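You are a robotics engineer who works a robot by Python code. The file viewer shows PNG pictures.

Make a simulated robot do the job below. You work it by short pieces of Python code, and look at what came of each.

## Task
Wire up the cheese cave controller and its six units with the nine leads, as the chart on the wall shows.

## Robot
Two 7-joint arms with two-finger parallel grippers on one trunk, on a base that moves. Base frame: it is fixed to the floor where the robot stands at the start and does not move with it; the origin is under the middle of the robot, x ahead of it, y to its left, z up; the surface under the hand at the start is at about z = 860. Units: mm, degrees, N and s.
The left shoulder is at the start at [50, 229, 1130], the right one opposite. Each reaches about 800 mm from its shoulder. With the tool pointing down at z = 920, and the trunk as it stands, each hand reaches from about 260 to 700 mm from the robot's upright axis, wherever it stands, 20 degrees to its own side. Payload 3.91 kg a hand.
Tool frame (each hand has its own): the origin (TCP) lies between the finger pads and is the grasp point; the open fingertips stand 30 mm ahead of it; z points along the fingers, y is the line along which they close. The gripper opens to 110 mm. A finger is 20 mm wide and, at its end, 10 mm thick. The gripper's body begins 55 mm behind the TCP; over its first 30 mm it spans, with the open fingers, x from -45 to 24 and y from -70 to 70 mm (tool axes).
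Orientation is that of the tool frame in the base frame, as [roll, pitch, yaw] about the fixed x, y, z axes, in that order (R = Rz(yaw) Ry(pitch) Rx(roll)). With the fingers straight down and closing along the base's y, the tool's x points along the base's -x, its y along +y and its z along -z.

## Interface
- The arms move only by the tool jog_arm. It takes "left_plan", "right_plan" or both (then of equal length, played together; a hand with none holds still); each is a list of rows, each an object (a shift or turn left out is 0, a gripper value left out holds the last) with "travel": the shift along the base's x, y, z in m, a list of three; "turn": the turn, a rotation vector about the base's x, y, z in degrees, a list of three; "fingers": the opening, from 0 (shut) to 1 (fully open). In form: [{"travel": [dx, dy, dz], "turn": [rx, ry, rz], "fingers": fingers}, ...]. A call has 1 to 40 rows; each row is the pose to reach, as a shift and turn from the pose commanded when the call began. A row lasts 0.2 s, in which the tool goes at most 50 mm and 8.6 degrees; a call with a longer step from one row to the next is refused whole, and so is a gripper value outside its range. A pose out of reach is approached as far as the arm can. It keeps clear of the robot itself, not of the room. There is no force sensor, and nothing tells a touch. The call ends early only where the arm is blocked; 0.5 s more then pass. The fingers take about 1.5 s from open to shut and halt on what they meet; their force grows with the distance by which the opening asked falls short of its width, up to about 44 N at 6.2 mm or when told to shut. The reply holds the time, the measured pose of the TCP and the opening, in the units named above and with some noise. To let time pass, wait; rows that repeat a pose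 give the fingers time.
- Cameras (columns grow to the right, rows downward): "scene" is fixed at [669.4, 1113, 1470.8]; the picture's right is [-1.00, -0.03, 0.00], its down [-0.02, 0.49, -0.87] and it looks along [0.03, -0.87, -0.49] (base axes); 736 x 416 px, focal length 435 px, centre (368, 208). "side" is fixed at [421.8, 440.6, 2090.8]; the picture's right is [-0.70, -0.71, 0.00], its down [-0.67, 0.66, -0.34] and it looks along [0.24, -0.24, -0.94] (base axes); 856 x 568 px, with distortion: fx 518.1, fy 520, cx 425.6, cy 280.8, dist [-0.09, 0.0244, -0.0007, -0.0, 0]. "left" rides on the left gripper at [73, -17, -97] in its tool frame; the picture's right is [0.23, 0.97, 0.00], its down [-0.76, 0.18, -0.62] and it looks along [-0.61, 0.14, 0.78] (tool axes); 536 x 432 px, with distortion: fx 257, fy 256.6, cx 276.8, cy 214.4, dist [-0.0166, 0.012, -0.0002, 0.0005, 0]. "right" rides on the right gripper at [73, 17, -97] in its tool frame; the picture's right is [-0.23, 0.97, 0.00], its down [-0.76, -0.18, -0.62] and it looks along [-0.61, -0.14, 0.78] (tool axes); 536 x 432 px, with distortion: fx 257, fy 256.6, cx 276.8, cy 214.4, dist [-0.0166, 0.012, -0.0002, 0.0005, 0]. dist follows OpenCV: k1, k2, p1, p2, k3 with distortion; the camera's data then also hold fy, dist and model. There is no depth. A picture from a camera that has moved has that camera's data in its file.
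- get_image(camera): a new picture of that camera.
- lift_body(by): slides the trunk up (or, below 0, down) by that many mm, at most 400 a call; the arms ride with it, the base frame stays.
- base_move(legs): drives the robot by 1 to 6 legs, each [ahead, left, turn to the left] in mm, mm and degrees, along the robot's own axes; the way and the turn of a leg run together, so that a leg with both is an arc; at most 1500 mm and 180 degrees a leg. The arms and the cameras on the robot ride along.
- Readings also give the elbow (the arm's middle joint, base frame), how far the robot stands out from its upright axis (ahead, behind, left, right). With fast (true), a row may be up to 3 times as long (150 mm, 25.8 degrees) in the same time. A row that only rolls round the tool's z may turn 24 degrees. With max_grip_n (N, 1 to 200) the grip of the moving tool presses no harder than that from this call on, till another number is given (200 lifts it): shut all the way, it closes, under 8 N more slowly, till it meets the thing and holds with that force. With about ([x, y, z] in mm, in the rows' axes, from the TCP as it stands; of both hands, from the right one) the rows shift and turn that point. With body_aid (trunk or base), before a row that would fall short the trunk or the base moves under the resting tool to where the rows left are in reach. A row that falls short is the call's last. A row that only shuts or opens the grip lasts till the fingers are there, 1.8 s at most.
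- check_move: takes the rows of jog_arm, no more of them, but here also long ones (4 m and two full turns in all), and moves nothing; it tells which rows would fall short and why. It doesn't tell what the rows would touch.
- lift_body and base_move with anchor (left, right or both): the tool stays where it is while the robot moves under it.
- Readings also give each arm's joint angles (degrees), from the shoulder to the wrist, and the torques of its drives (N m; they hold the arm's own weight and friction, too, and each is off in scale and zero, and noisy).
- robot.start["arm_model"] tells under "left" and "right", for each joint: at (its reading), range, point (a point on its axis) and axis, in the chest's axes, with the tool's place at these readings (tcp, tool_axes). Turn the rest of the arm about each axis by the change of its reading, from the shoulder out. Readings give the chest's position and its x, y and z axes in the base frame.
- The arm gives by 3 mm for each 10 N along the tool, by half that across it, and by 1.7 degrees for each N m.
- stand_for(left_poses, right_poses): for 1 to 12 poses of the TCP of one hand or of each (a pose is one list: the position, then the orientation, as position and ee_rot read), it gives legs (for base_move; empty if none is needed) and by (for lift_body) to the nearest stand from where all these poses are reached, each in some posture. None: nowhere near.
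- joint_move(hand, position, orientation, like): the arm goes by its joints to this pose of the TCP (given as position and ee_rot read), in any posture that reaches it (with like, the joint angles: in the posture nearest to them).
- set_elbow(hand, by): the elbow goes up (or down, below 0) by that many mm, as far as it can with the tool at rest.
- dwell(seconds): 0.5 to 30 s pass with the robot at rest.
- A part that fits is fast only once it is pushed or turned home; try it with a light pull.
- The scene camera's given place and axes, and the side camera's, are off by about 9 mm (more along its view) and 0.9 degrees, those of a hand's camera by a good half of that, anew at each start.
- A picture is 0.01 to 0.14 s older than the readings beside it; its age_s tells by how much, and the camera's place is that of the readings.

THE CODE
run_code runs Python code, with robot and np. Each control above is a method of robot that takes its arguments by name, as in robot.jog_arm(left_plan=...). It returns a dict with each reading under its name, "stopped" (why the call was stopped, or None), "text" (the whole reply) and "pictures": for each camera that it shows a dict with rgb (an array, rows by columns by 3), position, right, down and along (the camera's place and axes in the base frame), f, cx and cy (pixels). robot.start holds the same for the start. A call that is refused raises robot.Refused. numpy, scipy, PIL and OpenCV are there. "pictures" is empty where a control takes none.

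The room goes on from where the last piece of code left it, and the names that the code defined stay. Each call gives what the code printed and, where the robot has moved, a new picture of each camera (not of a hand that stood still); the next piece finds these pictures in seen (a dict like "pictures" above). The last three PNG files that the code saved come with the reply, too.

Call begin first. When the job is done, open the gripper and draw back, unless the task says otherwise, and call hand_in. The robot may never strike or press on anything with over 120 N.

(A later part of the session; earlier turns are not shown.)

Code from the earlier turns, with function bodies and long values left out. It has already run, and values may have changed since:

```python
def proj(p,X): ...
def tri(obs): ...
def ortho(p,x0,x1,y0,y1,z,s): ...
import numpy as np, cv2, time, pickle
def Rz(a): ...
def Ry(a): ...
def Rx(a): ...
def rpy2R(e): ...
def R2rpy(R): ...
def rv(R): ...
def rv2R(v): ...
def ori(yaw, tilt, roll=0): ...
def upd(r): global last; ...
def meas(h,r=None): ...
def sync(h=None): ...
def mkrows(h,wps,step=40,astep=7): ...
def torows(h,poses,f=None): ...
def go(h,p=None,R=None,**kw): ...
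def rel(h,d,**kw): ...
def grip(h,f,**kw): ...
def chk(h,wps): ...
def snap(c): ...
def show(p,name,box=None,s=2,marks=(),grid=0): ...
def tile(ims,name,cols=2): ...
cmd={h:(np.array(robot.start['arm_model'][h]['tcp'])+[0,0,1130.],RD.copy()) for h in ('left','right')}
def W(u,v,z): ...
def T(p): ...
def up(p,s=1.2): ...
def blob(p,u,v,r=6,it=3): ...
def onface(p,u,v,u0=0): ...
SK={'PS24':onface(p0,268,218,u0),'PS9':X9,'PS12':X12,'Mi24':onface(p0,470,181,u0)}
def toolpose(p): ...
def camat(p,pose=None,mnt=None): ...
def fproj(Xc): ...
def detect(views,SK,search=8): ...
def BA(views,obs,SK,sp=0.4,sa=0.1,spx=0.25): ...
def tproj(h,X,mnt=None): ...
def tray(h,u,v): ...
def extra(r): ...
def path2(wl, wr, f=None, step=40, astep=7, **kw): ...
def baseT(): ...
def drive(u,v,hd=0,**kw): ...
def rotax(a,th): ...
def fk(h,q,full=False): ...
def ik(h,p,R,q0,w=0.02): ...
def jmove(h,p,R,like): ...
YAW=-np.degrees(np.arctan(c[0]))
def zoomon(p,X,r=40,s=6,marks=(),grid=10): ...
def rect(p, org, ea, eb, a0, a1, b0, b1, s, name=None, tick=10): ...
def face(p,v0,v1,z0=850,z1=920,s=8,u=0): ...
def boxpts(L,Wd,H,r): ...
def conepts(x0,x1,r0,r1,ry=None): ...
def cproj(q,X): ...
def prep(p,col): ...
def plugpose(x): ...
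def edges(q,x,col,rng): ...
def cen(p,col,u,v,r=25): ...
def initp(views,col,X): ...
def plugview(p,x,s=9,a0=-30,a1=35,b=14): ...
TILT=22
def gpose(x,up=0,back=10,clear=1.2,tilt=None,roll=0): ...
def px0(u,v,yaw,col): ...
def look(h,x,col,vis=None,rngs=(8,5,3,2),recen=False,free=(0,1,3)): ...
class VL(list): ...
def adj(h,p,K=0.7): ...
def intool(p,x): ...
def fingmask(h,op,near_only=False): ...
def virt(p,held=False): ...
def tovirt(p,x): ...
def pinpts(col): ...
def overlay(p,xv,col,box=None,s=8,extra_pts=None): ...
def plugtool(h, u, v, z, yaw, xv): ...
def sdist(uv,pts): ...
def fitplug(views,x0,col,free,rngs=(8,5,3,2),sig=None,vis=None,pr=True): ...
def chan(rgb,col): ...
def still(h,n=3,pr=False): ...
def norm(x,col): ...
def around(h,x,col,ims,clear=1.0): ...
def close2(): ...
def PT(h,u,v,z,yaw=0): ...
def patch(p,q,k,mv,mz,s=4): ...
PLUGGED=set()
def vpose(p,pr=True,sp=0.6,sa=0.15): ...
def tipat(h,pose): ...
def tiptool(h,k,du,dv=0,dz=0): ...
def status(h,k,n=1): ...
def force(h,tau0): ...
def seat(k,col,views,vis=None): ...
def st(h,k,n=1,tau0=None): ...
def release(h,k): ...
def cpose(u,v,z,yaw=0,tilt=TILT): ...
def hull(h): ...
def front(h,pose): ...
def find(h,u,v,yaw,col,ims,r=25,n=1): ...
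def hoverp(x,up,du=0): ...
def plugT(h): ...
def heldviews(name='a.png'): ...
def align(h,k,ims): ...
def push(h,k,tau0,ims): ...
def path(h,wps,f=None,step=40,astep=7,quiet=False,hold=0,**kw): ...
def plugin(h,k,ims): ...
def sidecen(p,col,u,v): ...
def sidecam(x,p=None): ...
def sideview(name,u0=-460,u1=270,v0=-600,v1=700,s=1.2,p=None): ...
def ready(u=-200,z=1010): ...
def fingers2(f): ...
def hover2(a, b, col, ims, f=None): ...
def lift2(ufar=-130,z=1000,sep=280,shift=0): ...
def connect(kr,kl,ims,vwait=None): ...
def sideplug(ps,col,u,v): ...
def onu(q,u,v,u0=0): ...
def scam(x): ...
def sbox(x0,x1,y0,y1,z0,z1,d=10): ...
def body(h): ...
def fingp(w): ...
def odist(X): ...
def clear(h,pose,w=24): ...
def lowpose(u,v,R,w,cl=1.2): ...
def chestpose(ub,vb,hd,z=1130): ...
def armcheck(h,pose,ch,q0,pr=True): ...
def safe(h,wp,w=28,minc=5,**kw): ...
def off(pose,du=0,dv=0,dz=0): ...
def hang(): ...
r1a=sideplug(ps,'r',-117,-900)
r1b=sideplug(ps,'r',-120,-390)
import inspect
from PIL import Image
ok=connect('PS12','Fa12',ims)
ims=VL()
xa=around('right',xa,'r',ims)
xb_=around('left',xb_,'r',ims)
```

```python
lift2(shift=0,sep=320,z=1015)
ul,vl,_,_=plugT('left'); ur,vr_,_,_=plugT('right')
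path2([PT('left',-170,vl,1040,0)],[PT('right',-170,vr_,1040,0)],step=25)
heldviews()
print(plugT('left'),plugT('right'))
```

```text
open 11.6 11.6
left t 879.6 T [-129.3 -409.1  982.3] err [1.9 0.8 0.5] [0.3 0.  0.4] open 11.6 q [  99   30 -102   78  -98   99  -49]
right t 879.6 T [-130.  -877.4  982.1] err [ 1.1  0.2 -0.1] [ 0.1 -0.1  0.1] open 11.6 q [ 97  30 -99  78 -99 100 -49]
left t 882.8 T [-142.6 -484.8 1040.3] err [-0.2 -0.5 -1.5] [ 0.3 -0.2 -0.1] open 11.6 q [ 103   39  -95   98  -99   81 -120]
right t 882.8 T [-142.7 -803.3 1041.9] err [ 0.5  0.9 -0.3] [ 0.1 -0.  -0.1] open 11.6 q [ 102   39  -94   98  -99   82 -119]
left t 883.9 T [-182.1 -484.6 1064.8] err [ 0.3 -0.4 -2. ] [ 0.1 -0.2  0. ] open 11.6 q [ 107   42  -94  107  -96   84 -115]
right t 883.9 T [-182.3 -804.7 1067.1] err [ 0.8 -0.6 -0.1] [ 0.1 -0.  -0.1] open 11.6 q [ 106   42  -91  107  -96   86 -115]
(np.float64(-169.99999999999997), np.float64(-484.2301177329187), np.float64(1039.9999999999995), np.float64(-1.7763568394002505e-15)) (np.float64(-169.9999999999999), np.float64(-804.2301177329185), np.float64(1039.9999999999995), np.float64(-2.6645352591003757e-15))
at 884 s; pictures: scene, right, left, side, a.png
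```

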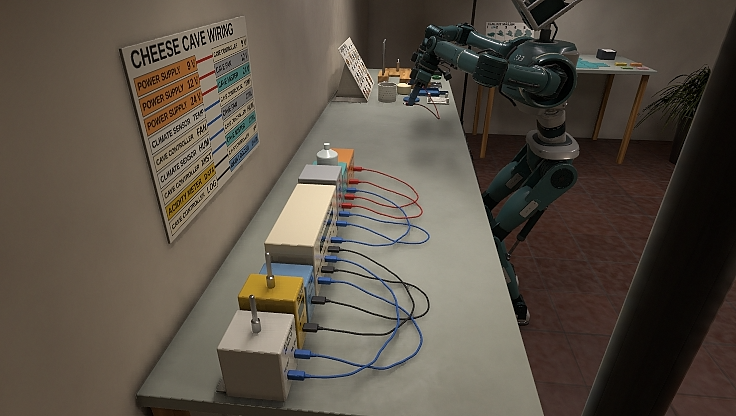

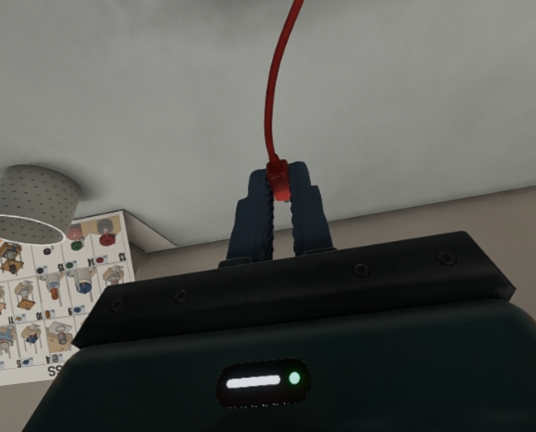

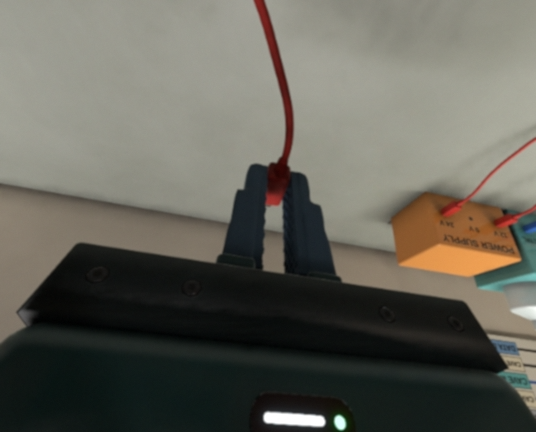

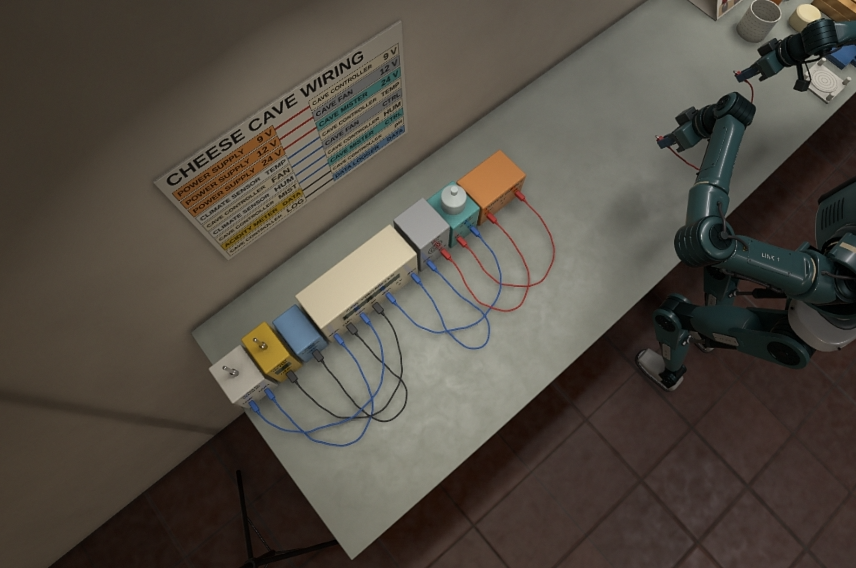

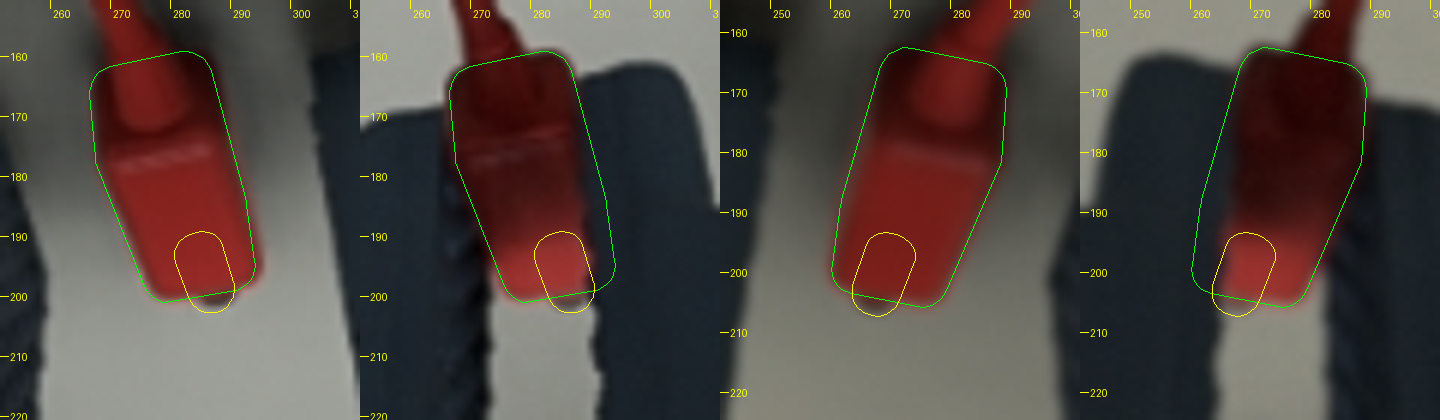

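```python
drive(-715,-600); drive(-715,38); drive(-662,38)
heldviews()
print(plugT('left'),plugT('right'))
```

```text
base [-711.13 -607.3     0.01] None chest z 1144.7
base [-713.92   45.55    0.01] None chest z 1144.9
base [-661.91   35.04   -0.09] None chest z 1146.1
(np.float64(-153.30994747480113), np.float64(198.09557282770274), np.float64(1037.3966085713944), np.float64(0.1816369181381372)) (np.float64(-151.6218024589009), np.float64(-120.61083182744765), np.float64(1040.6501510895591), np.float64(0.08163691813814467))
at 893 s; pictures: scene, right, left, side, a.png
```

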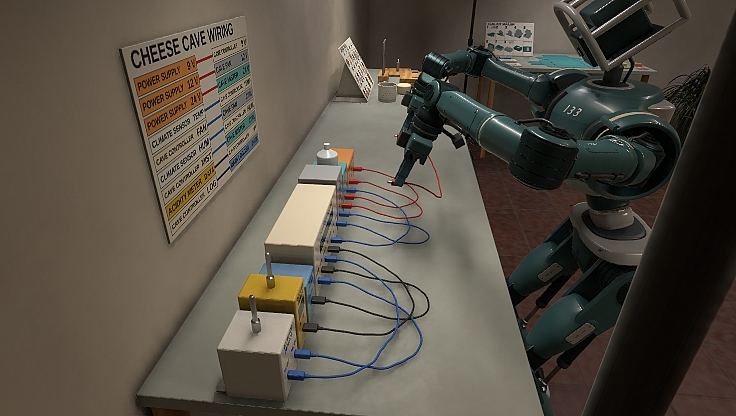

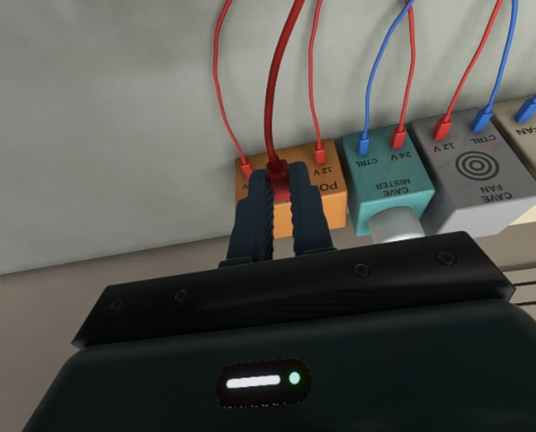

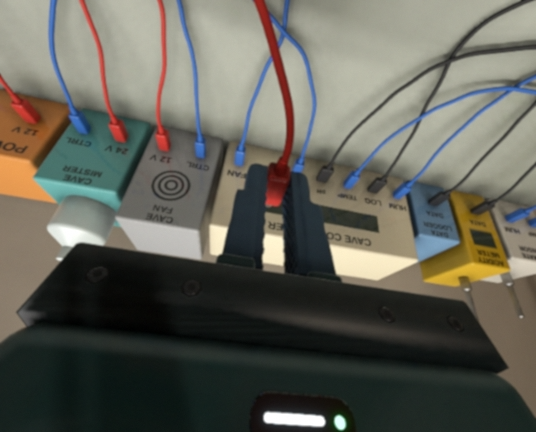

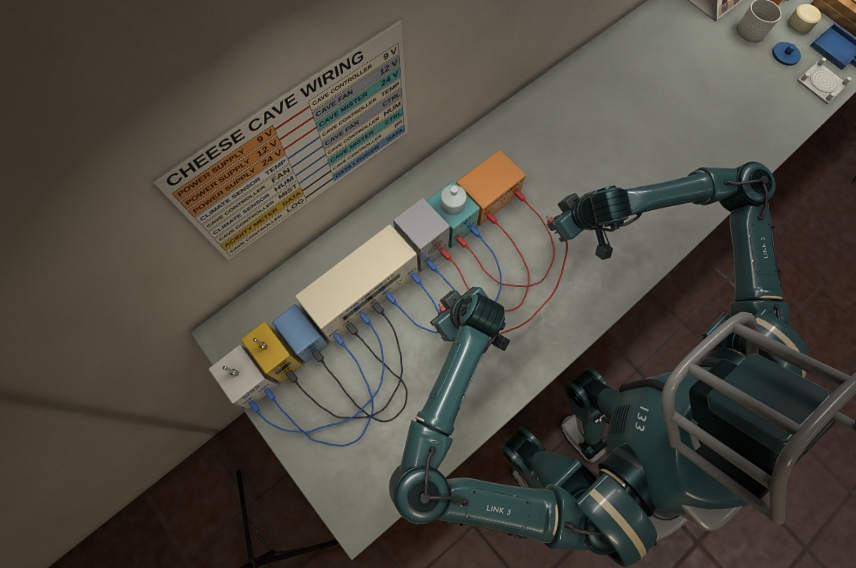

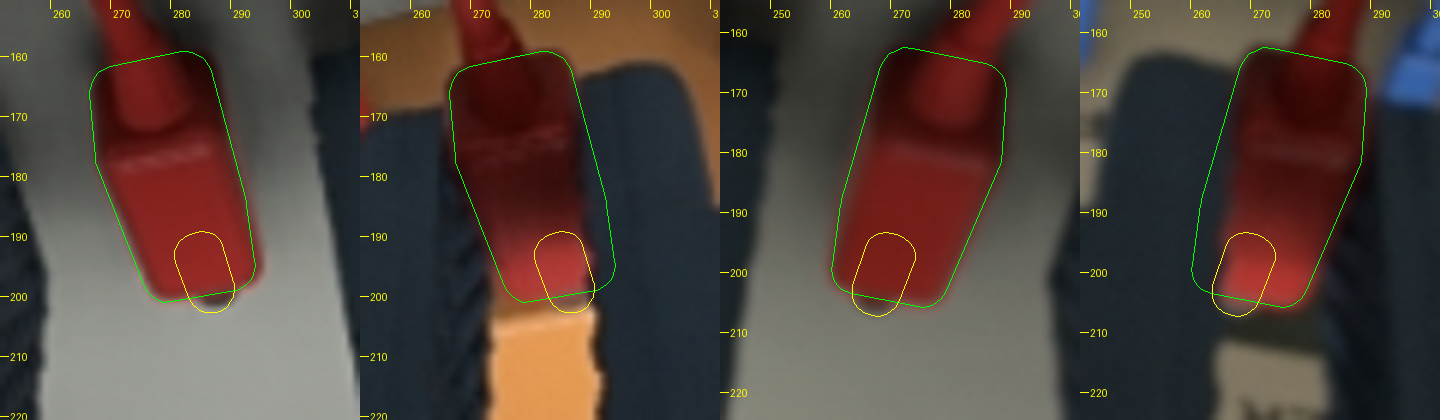

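```python
ims=[]
ok=connect('PS9','c9',ims)
print(ok)
tile(ims,'a.png',4)
```

```text
left t 895.7 T [-81.9 208.7 972.7] err [0.6 0.6 0.9] [ 0.2 -0.2  0.2] open 11.6 q [  96   36  -98   89 -104   72 -124]
right t 895.7 T [ -62.6 -129.9  947.2] err [-0.8  1.8 -0.7] [ 0.2 -0.2  0.1] open 11.6 q [  92   33  -96   83 -106   70 -127]
  right PS9 cmd [-14.    0.1  -0. ] tip [-14.58   0.37  -1.09] ang [ 0.2 -0.1  0.1]  F 
  right PS9 cmd [-3.   0.1 -0. ] tip [-2.09  0.52 -0.15] ang [-0.4 -0.   0.1]  F 
  right PS9 cmd [ 2.   0.1 -0. ] tip [ 1.18 -0.19  0.28] ang [ 0.  -0.   0.1]  F [ 0.  0. -0.]
  right PS9 cmd [ 5.   0.1 -0.3] tip [ 3.24  0.3  -0.43] ang [0.2 0.3 0.3]  F [ 3. -2.  1.]
  right PS9 cmd [ 8.   0.1 -0.3] tip [ 5.22  0.33 -0.5 ] ang [0.2 0.4 0.2]  F [ 6. -1. -1.]
  right PS9 cmd [11.   0.1 -0.3] tip [ 6.61  0.36 -0.49] ang [0.  0.8 0.2]  F [10. -0. -0.]
  right PS9 cmd [14.   0.1 -0.3] tip [ 9.61  0.29 -0.52] ang [0.2 0.6 0.3]  F [ 9. -1. -1.]
  right PS9 cmd [17.   0.1 -0.3] tip [10.97  0.34 -0.61] ang [0.1 0.9 0.2]  F [14. -2. -2.]
  right PS9 cmd [20.   0.1 -0.3] tip [10.86  0.3  -0.63] ang [0.  1.3 0.2]  F [20. -1. -2.]
  right PS9 cmd [ 8.9  0.3 -0.6] tip [10.87  0.3  -0.42] ang [ 0.2 -0.3  0.2]  F [-4. -1.  1.]
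  right PS9 cmd [11.1  0.3 -0.6] tip [10.81  0.28 -0.38] ang [0.1 0.  0.2]  F [ 1. -2. -0.]
SEATED right PS9 [10.81  0.28 -0.38]
right opening 21.7 None
left t 914.6 T [-59.5 209.5 943.3] err [1.5 1.4 1.2] open 11.6 q [  92   33  -99   81 -104   69 -127]
  left c9 cmd [-14.    0.1  -0. ] tip [-12.93  -0.14   1.55] ang [0.1 0.1 0.2]  F 
  left c9 cmd [-3.   0.1 -0. ] tip [-3.54  0.74  0.09] ang [-0.4  0.  -0.3]  F 
  left c9 cmd [-3.   0.1 -0. ] tip [-2.76  0.09 -0.02] ang [ 0.1  0.  -0.3]  F 
  left c9 cmd [ 2.   0.1 -0. ] tip [1.53 0.07 0.37] ang [ 0.  -0.1 -0. ]  F [ 2.  0. -0.]
  left c9 cmd [ 5.   0.1 -0.3] tip [2.9  0.07 0.33] ang [ 0. -0. -0.]  F [ 4.  0. -1.]
  left c9 cmd [ 8.   0.1 -0.3] tip [4.3  0.05 0.37] ang [ 0.1  0.3 -0. ]  F [ 7. -0. -0.]
  left c9 cmd [11.   0.1 -0.3] tip [7.7  0.03 0.32] ang [ 0.1  0.3 -0. ]  F [ 8.  0. -2.]
  left c9 cmd [14.   0.1 -0.3] tip [9.83 0.02 0.28] ang [ 0.1  0.4 -0. ]  F [10.  1. -1.]
  left c9 cmd [17.   0.1 -0.3] tip [ 9.93 -0.07  0.22] ang [0.2 0.7 0.1]  F [16. -0. -2.]
  left c9 cmd [ 7.9 -0.1  0.2] tip [9.82 0.03 0.36] ang [ 0.  -0.4  0. ]  F [-4.  0.  0.]
  left c9 cmd [10.1 -0.1  0.2] tip [9.85 0.04 0.32] ang [ 0.1  0.  -0. ]  F [ 3.  0. -0.]
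SEATED left c9 [9.85 0.04 0.32]
left opening 21.9 None
True
at 931 s; pictures: scene, right, left, side, a.png
```

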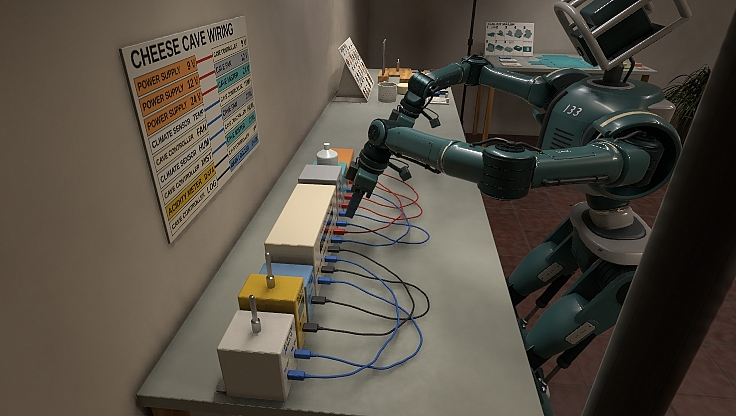

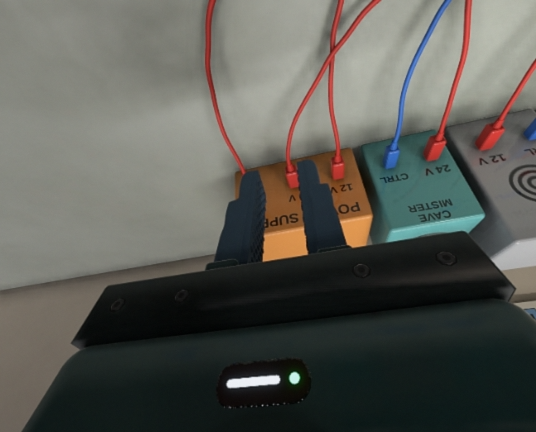

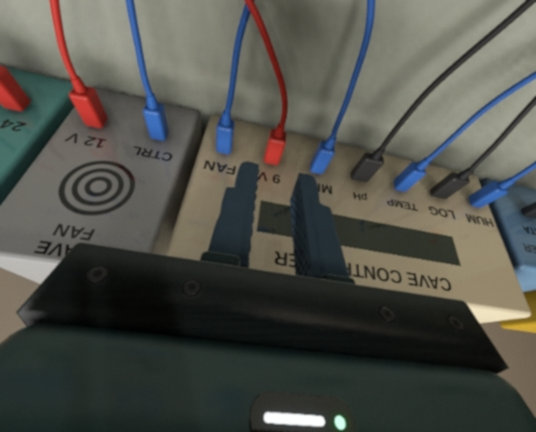

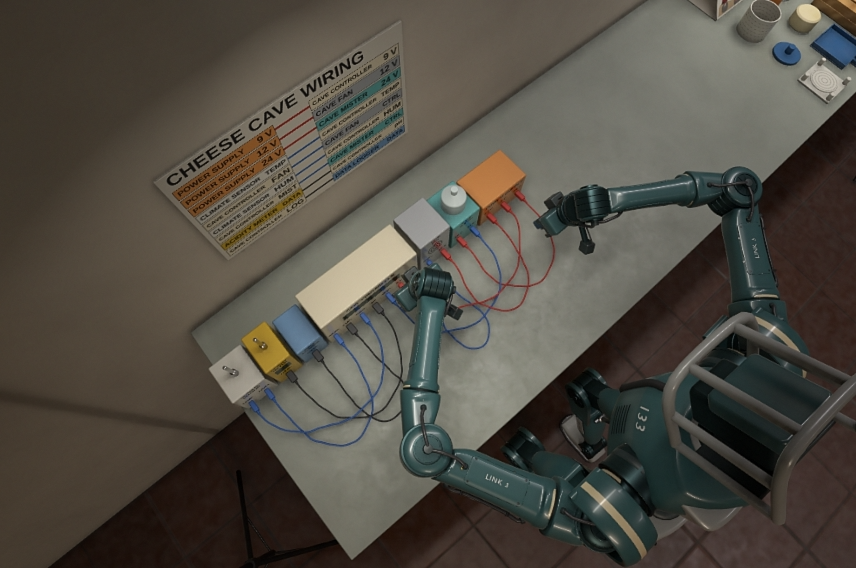

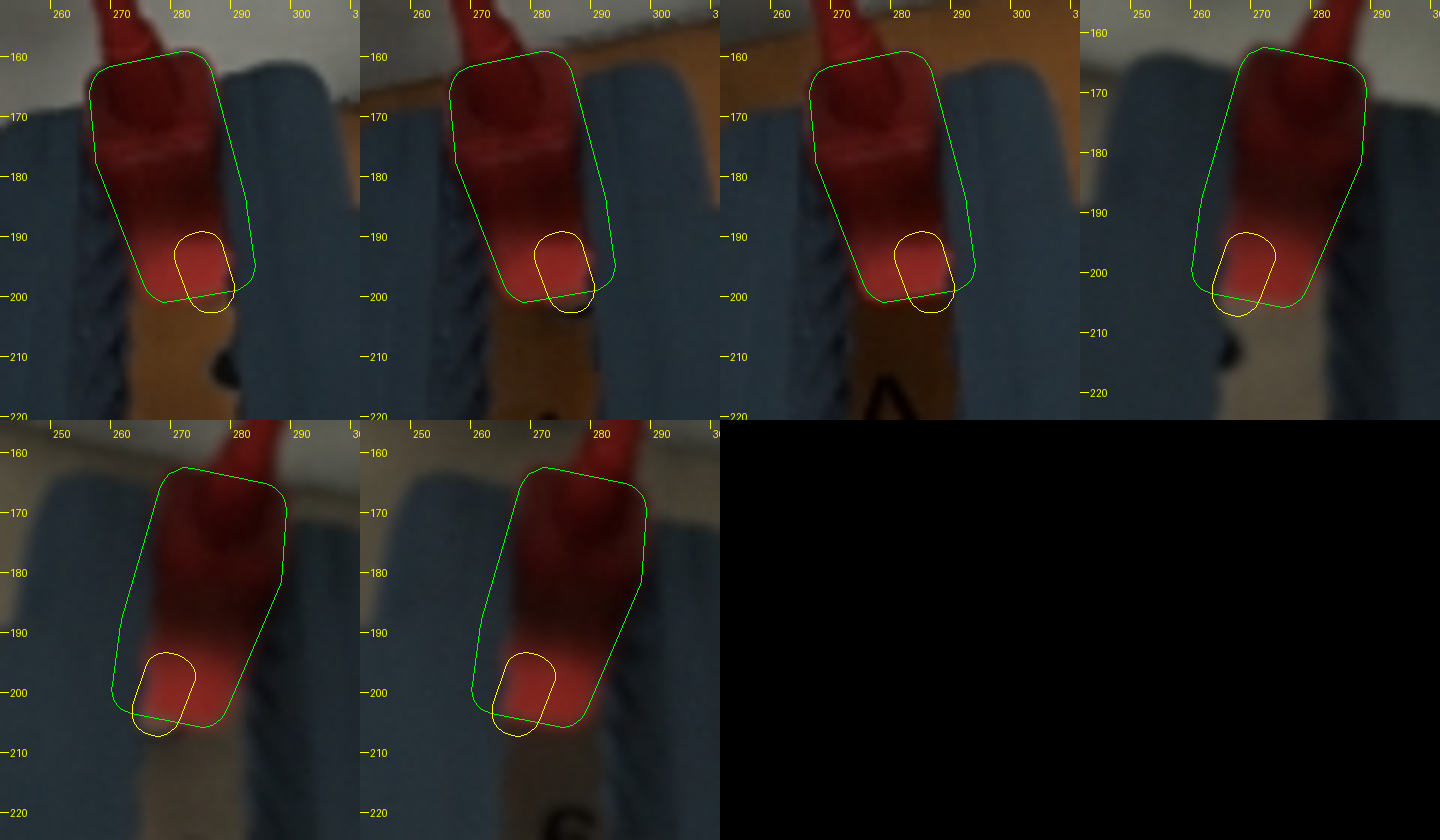

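```python
path2([(W(-110,208,1000),ori(YAW,TILT))],[(W(-110,-131,1000),ori(YAW,TILT))])
fingers2(110)
print(PLUGGED, len(PLUGGED))
```

```text
left t 932.0 T [-110.2  208.3 1001. ] err [-0.2  0.3  1. ] [ 0.2 -0.4  0.1] open 21.9 q [ 100   39  -98   96 -102   76 -121]
right t 932.0 T [-110.5 -130.5 1000.1] err [-0.4  0.6  0.1] [ 0.2  0.1 -0.2] open 21.7 q [  98   39  -95   96 -102   78 -121]
{'cLOG', 'Mi24', 'c9', 'cMIST', 'Log', 'Fa12', 'sTEMP', 'cHUM', 'PS12', 'FaC', 'Acid', 'cFAN', 'MiC', 'PS24', 'PS9', 'sHUM', 'cTEMP', 'cpH'} 18
at 933 s; pictures: scene, right, left, side
```

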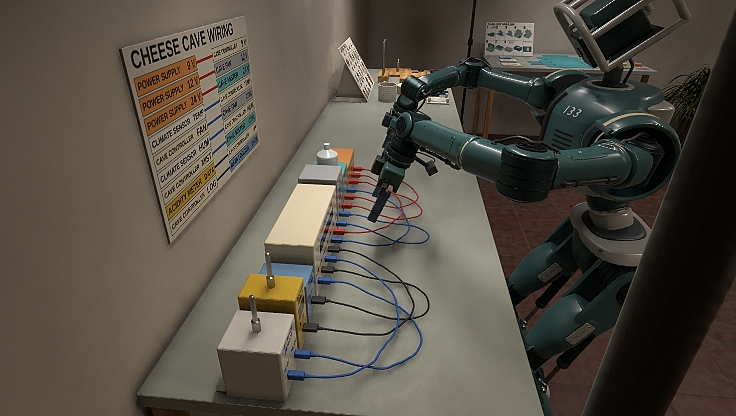

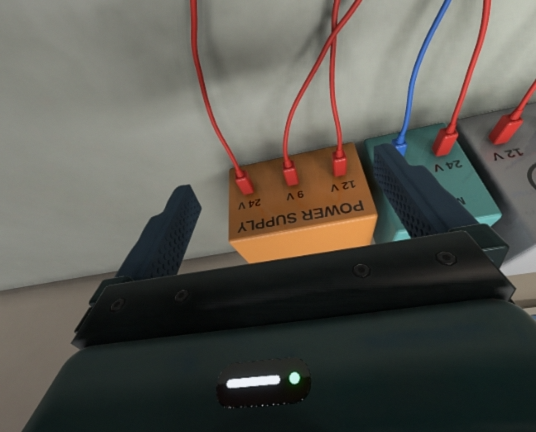

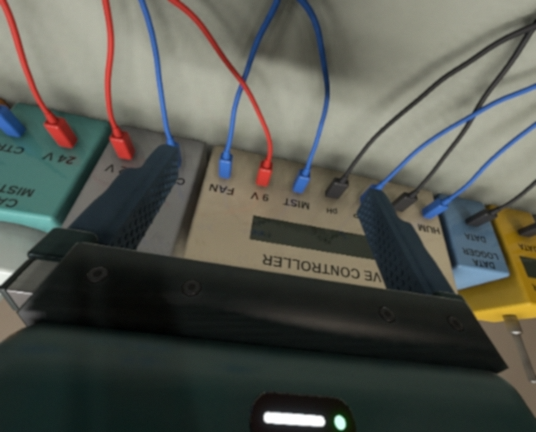

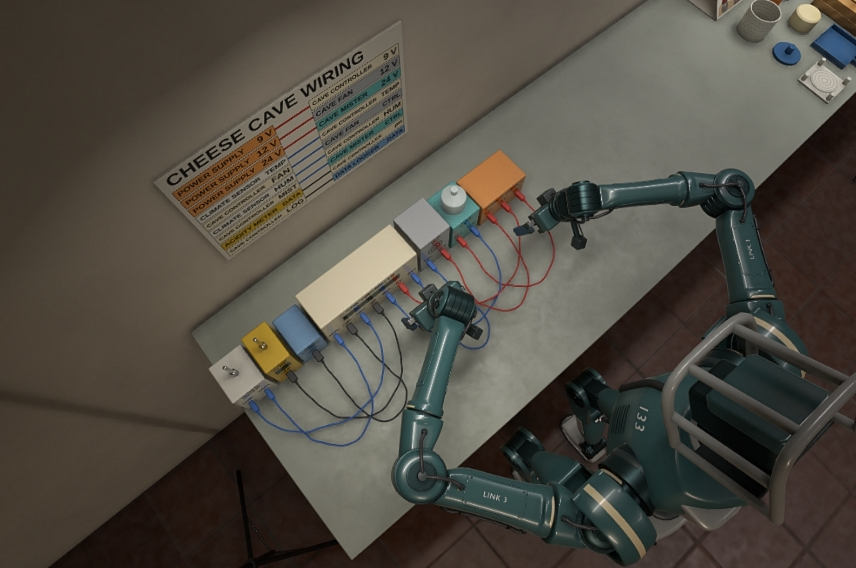

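```python
COL={k:'r' for k in ('PS24','PS9','PS12','Mi24','Fa12','c9')}; COL.update({k:'k' for k in ('cpH','cLOG','Log','Acid')}); COL.update({k:'b' for k in ('MiC','FaC','cFAN','cMIST','cTEMP','cHUM','sHUM','sTEMP')})
FV={}; VIS={}
def chk(h,keys):
    p=still(h,1); vpose(p)
    for k in keys:
        v=VL(); print(k,end=' '); 
        try:
            x=seat(k,COL[k],[p],v); FV[k]=T(x[:3]); VIS[k]=v[-1]
        except Exception as e: print('err',e)
O=ori(YAW,TILT)
path2([(W(-72,208,980),O)],[(W(-72,-131,980),O)])
chk('right',['PS24','PS9','PS12']); chk('left',['cFAN','c9','cMIST'])
path2([(W(-72,306,980),O)],[(W(-72,-3,980),O)])
chk('right',['MiC','Mi24']); chk('left',['cpH','cTEMP'])
path2([(W(-72,385,980),O)],[(W(-72,95,980),O)])
chk('right',['Fa12','FaC']); chk('left',['cLOG','cHUM'])
tile(list(VIS.values()),'a.png',5)
```

```text
Traceback (most recent call last):
  File "code91", line 11, in <module>
    path2([(W(-72,208,980),O)],[(W(-72,-131,980),O)])
    ~~~~~^^^^^^^^^^^^^^^^^^^^^^^^^^^^^^^^^^^^^^^^^^^^
  File "code11", line 30, in path2
    r=upd(robot.jog_arm(left_plan=torows('left',ps['left'][k:k+40],f),right_plan=torows('right',ps['right'][k:k+40],f),**kw))
                                  ~~~~~~^^^^^^^^^^^^^^^^^^^^^^^^^^^^^
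TypeError: only length-1 arrays can be converted to Python scalars
at 933 s; pictures: none, as the robot has not moved
```

```python
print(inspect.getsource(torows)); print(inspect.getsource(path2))
import types
for n,fn in list(globals().items()):
    if isinstance(fn,types.FunctionType):
        names=set(fn.__code__.co_names)
        for c_ in fn.__code__.co_consts:
            if isinstance(c_,types.CodeType): names|=set(c_.co_names)
        hit=names&{'O','FV','VIS','COL','chk','a','b','c','f','ok'}
        if hit: print(n,hit)
```

```text
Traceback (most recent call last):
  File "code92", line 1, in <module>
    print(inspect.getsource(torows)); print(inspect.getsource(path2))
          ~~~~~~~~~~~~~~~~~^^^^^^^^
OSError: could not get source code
at 933 s; pictures: none, as the robot has not moved
```

```python
import types,dis
print(type(torows),torows)
for n,fn in list(globals().items()):
    if isinstance(fn,types.FunctionType):
        names=set(fn.__code__.co_names)
        for c_ in fn.__code__.co_consts:
            if isinstance(c_,types.CodeType): names|=set(c_.co_names)
        hit=names&{'O','FV','VIS','COL','chk','a','b','c','f','ok','v','p','x'}
        if hit: print(n,hit)
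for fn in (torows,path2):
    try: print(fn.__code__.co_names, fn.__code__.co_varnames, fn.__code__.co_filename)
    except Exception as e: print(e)
```

```text
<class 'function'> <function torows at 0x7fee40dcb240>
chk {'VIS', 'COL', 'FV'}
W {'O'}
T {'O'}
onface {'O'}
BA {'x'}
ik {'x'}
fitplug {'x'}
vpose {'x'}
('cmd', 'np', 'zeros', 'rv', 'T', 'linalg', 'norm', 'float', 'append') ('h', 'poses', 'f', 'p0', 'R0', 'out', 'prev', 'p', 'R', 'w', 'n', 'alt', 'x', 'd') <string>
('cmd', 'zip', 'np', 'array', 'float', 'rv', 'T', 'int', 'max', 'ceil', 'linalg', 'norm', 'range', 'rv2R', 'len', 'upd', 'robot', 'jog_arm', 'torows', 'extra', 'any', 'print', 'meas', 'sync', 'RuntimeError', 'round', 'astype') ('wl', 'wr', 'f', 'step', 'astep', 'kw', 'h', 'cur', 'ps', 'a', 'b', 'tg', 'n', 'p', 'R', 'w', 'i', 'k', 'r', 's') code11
at 933 s; pictures: none, as the robot has not moved
```

```python
O=np.zeros(3)
try:
    w0=W(-110,208,1000)
except Exception as e:
    print(e); O=np.zeros(2); w0=W(-110,208,1000)
print(w0,cmd['left'][0],cmd['right'][0])
Oa=cmd['left'][0]-W(-110,208,1000); Ob=cmd['right'][0]-W(-110,-131,1000)
Oc=np.array([570.06,-889.24,866.7])-W(-118.47,-900.36,866.7)
print(Oa,Ob,Oc)
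O=Oc.copy()[:len(O)]
print({k:T(X).round(2) for k,X in SK.items()})
print(baseT())
```

```text
[ -94.45  215.51 1000.  ] [ 659.81  215.51 1000.  ] [ 634.94 -122.58 1000.  ]
[754.26   0.     0.  ] [754.26   0.     0.  ] [754.26   0.     0.  ]
{'PS24': array([  -0.06, -181.61,  900.73]), 'PS9': array([  -0.12, -131.64,  900.69]), 'PS12': array([ -0.03, -81.67, 900.59]), 'Mi24': array([ -0.06,  19.24, 900.49]), 'MiC': array([  0.01, -24.78, 900.43]), 'Fa12': array([ -0.02,  72.2 , 900.35]), 'FaC': array([  0.02, 118.22, 900.29]), 'cFAN': array([  0.09, 168.81, 900.23]), 'c9': array([  0.16, 208.03, 900.23]), 'cMIST': array([ -0.04, 247.34, 900.3 ]), 'cLOG': array([  0.16, 364.91, 900.29]), 'cHUM': array([  0.57, 404.5 , 900.13]), 'cpH': array([  0.03, 286.39, 900.24]), 'cTEMP': array([ -0.14, 325.66, 900.36]), 'Log': array([ -0.13, 465.59, 900.54]), 'Acid': array([ -0.23, 540.92, 900.54]), 'sHUM': array([ -0.14, 603.96, 900.52]), 'sTEMP': array([ -0.08, 648.15, 900.49])}
[-664.23   37.97    0.11]
at 933 s; pictures: none, as the robot has not moved
```

```python
ORI0=ori(YAW,TILT)
path2([(W(-72,208,980),ORI0)],[(W(-72,-131,980),ORI0)])
chk('right',['PS24','PS9','PS12']); chk('left',['cFAN','c9','cMIST'])
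path2([(W(-72,306,980),ORI0)],[(W(-72,-3,980),ORI0)])
chk('right',['MiC','Mi24']); chk('left',['cpH','cTEMP'])
path2([(W(-72,385,980),ORI0)],[(W(-72,95,980),ORI0)])
chk('right',['Fa12','FaC']); chk('left',['cLOG','cHUM'])
tile(list(VIS.values()),'a.png',5)
```

```text
left t 934.4 T [-73.1 208.4 980.3] err [-1.1  0.5  0.3] [ 0.2 -0.2  0.1] open 110.0 q [  97   35  -98   86 -102   73 -126]
right t 934.4 T [ -71.6 -130.7  981.2] err [0.5 0.3 1.2] [ 0.2  0.1 -0.2] open 110.1 q [  95   35  -95   86 -103   74 -126]
  vpose d [-0.76 -1.06  0.37] [-0.    0.01  0.02] rms 0.06 ['LPS24', 'LPS9', 'LPS12', 'LMi24']
PS24 fit [ -13.21 -181.7   901.02] yaw 0.0 [0. 0.]  n [41] medres 1.12
PS9 fit [ -12.91 -131.17  900.76] yaw 0.0 [0. 0.]  n [33] medres 0.79
PS12 fit [-12.85 -80.71 900.77] yaw 0.0 [0. 0.]  n [41] medres 0.82
  vpose d [-0.44  0.03 -0.3 ] [0.01 0.05 0.01] rms 0.03 ['LcFAN', 'Lc9', 'LcMIST', 'LcHUM']
cFAN fit [-13.05 168.8  900.25] yaw 0.0 [0. 0.]  n [44] medres 0.21
c9 fit [-13.07 208.44 900.33] yaw 0.0 [0. 0.]  n [45] medres 0.63
cMIST fit [-13.22 247.93 900.38] yaw 0.0 [0. 0.]  n [42] medres 0.2
left t 936.7 T [-73.  306.6 979.8] err [-1.   0.6 -0.2] [ 0.1 -0.4  0. ] open 110.0 q [  96   47  -98   86 -100   70 -138]
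right t 936.7 T [-72.7  -2.3 980.9] err [-0.6  0.7  0.9] [ 0.1  0.1 -0.4] open 110.1 q [  95   15  -95   75 -104   77 -117]
  vpose d [-0.3  -0.44 -0.04] [-0.03  0.02 -0.04] rms 0.05 ['LPS24', 'LMi24', 'LMiC']
MiC fit [-14.11 -24.6  900.47] yaw 0.0 [0. 0.]  n [34] medres 0.68
Mi24 fit [-13.46  19.39 900.54] yaw 0.0 [0. 0.]  n [45] medres 0.38
  vpose d [-0.15 -0.32  0.1 ] [-0.01  0.   -0.02] rms 0.04 ['LcLOG', 'LcpH', 'LcTEMP']
cpH fit [-13.14 286.61 900.31] yaw 0.0 [0. 0.]  n [42] medres 0.33
cTEMP fit [-13.15 326.06 900.42] yaw 0.0 [0. 0.]  n [42] medres 0.2
left t 938.7 T [-71.9 384.2 979.6] err [ 0.  -0.8 -0.4] [ 0.1 -0.4  0. ] open 110.0 q [  95   54  -96   83  -98   69 -150]
right t 938.7 T [-71.9  96.8 979.6] err [ 0.2  1.8 -0.4] [ 0.1  0.2 -0.3] open 110.1 q [  94   -3  -95   58 -104   78 -116]
  vpose d [-0.77 -0.38  0.85] [ 0.04 -0.02  0.11] rms 0.09 ['LPS12', 'LFa12', 'LFaC', 'LcMIST']
Fa12 fit [-13.41  71.84 900.47] yaw 0.0 [0. 0.]  n [44] medres 0.38
FaC fit [-13.39 118.23 900.39] yaw 0.0 [0. 0.]  n [42] medres 0.88
  vpose d [-0.36 -0.11  0.08] [ 0.    0.02 -0.01] rms 0.14 ['LcLOG', 'LcHUM']
cLOG fit [-13.45 365.42 900.34] yaw 0.0 [0. 0.]  n [42] medres 0.29
cHUM fit [-12.62 404.71 900.17] yaw 0.0 [0. 0.]  n [42] medres 0.16
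at 940 s; pictures: scene, right, left, side, a.png
```

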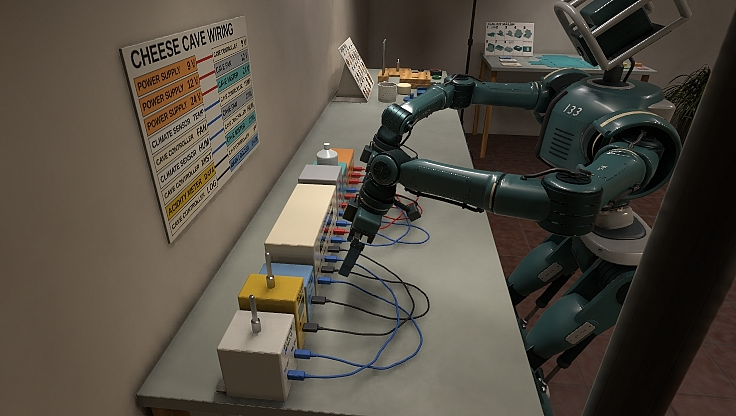

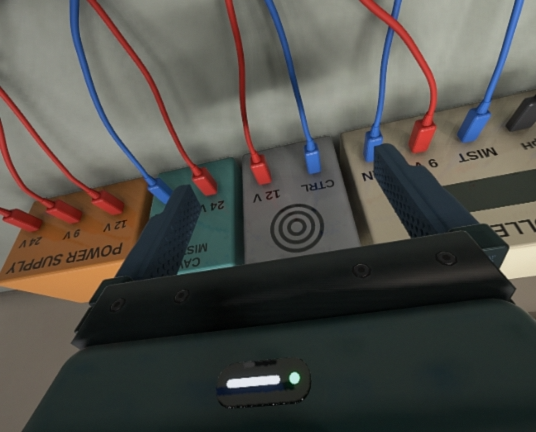

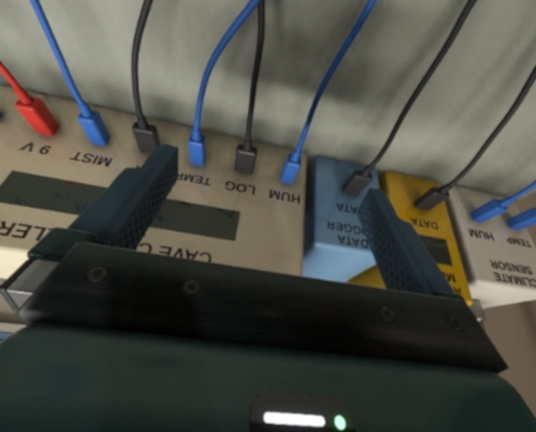

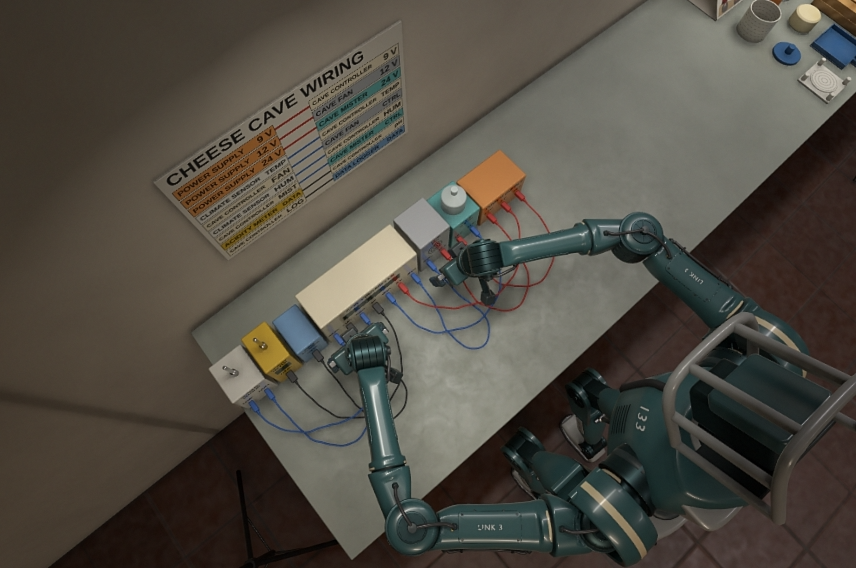

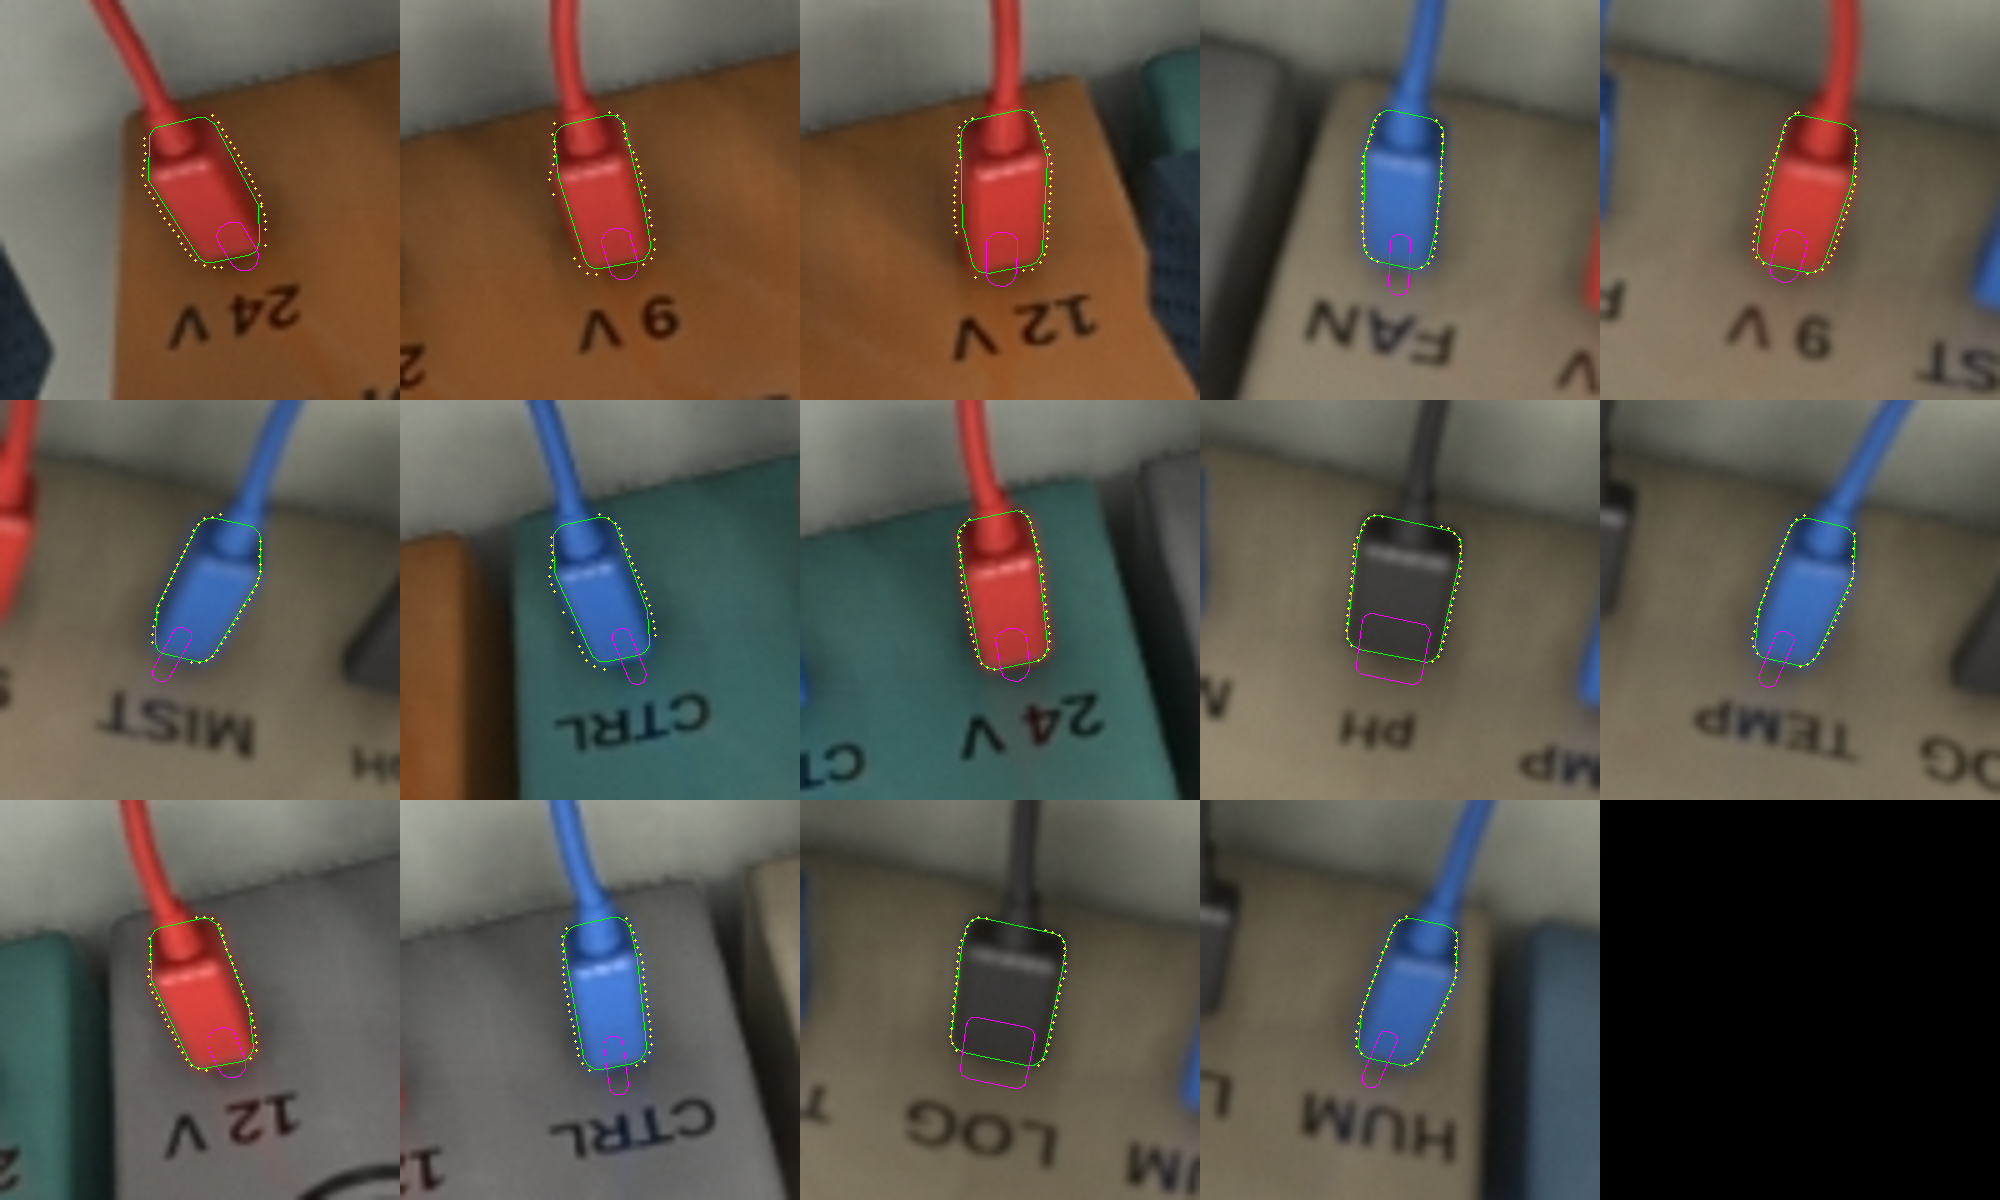

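```python
ready(u=-170,z=1030)
drive(-665,350)
VIS={}
path2([(W(-75,626,980),ORI0)],[(W(-170,170,1030),ORI0)])
chk('left',['sHUM','sTEMP'])
path('left',[(W(-75,503,980),ORI0)])
chk('left',['Log','Acid'])
ready(u=-230,z=1060)
tile(list(VIS.values()),'a.png',4)
```

```text
left t 941.8 T [-170.7  254.1 1030.1] err [-0.6  1.1  0.1] [ 0.2 -0.4  0.1] open 110.0 q [ 102   52  -95  112 -100   81 -120]
right t 941.8 T [-169.9 -175.  1029.7] err [ 0.3  2.  -0.3] [ 0.3 -0.  -0.2] open 110.1 q [ 101   52  -93  111 -100   82 -119]
base [-665.94  348.89    0.21] None chest z 1150.4
left t 946.9 T [-75.8 626.2 981.2] err [-0.8  0.3  1.2] [-0.  -0.1  0.1] open 110.0 q [  95   48  -96   86 -101   71 -139]
right t 946.9 T [-168.2  168.2 1027.4] err [ 1.6 -1.9 -2.6] [ 0.1  0.2 -0.2] open 110.1 q [ 100   46  -93  110 -101   82 -115]
  vpose d [-0.31  0.02  0.65] [-0.02 -0.02 -0.15] rms 0.1 ['LLog', 'LsHUM', 'LsTEMP']
sHUM fit [-13.51 603.58 900.55] yaw 0.0 [0. 0.]  n [43] medres 0.3
sTEMP fit [-13.05 648.   900.51] yaw 0.0 [0. 0.]  n [41] medres 0.21
left t 948.7 T [-74.8 501.8 981. ] err [ 0.1 -1.3  1. ] open 110.0 q [  96   32  -97   85 -103   74 -124]
  vpose d [ 0.28 -0.89 -0.2 ] [ 0.09 -0.01  0.03] rms 0.14 ['LcTEMP', 'LLog', 'LAcid']
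Log fit [-13.6  465.42 900.62] yaw 0.0 [0. 0.]  n [42] medres 0.31
Acid fit [-13.78 541.06 900.61] yaw 0.0 [0. 0.]  n [40] medres 0.32
left t 950.7 T [-230.4  563.5 1060.6] err [-0.4 -0.   0.6] [-0.  -0.1  0.1] open 110.0 q [ 106   57  -90  123  -96   87 -114]
right t 950.7 T [-228.7  132.1 1059. ] err [ 1.2 -1.6 -1. ] [ 0.3 -0.  -0.2] open 110.1 q [ 105   58  -89  123  -96   88 -114]
at 951 s; pictures: scene, right, left, side, a.png
```

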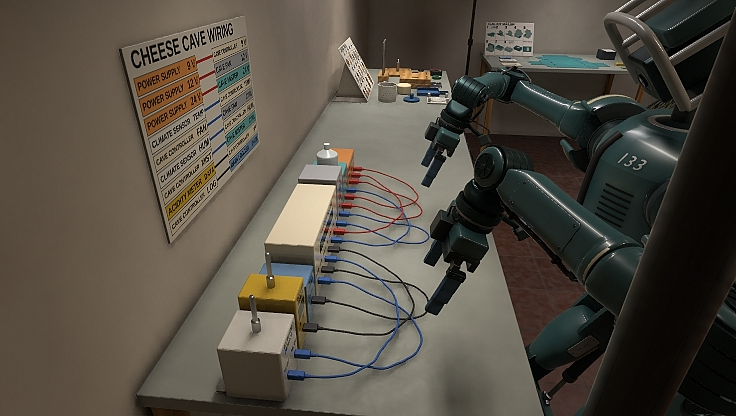

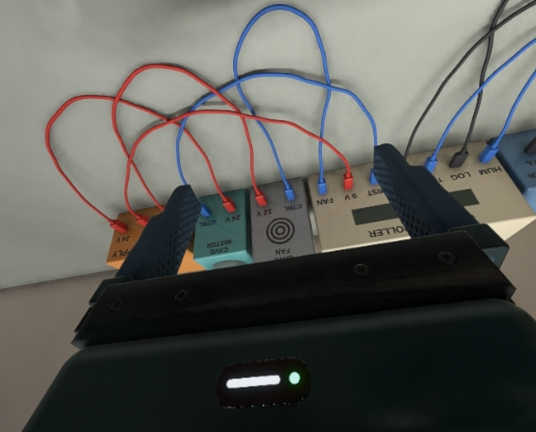

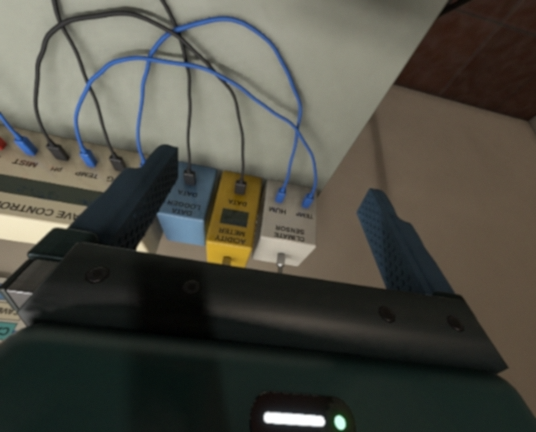

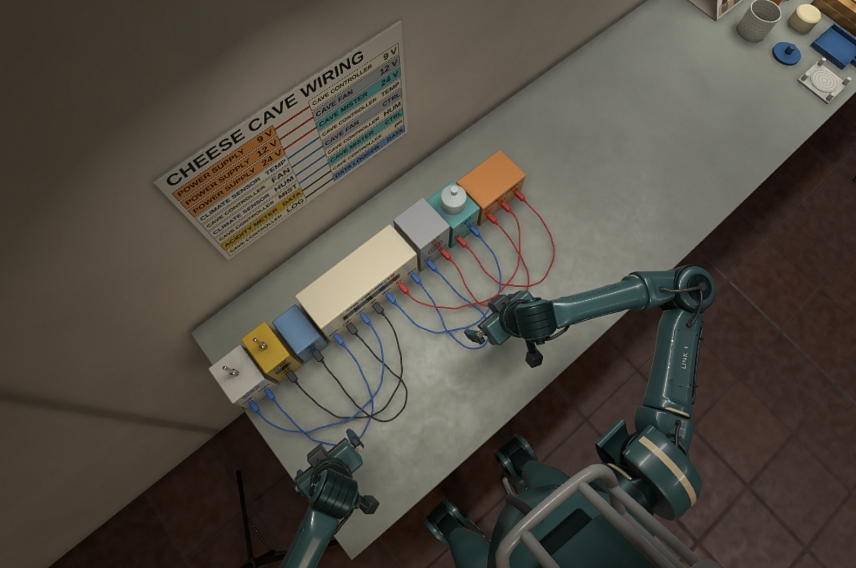

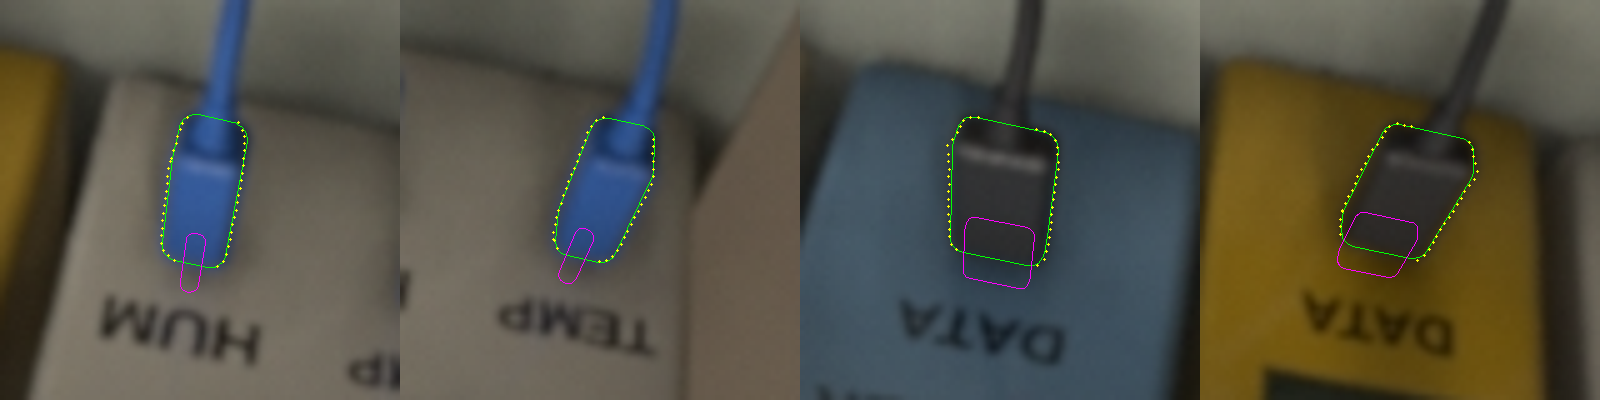

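```python
drive(-720,0); drive(-880,0)
robot.dwell(seconds=5)
pp=snap('side')
im_=Image.fromarray(pp['rgb'])
im_.crop((190,130,600,470)).resize((1435,1190),Image.LANCZOS).save('a.png')
ch=im_.crop((140,10,420,270)).resize((1120,1040),Image.LANCZOS).rotate(-33,Image.BICUBIC); ch.save('b.png')
st=robot.start['pictures']['side']['rgb']
Image.fromarray(np.vstack([st,pp['rgb']])).save('c.png')
```

```text
base [-718.52    1.79    0.21] None chest z 1149.6
base [-880.41    1.12    0.11] None chest z 1149.9
at 961 s; pictures: scene, right, left, side, a.png, b.png, c.png
```

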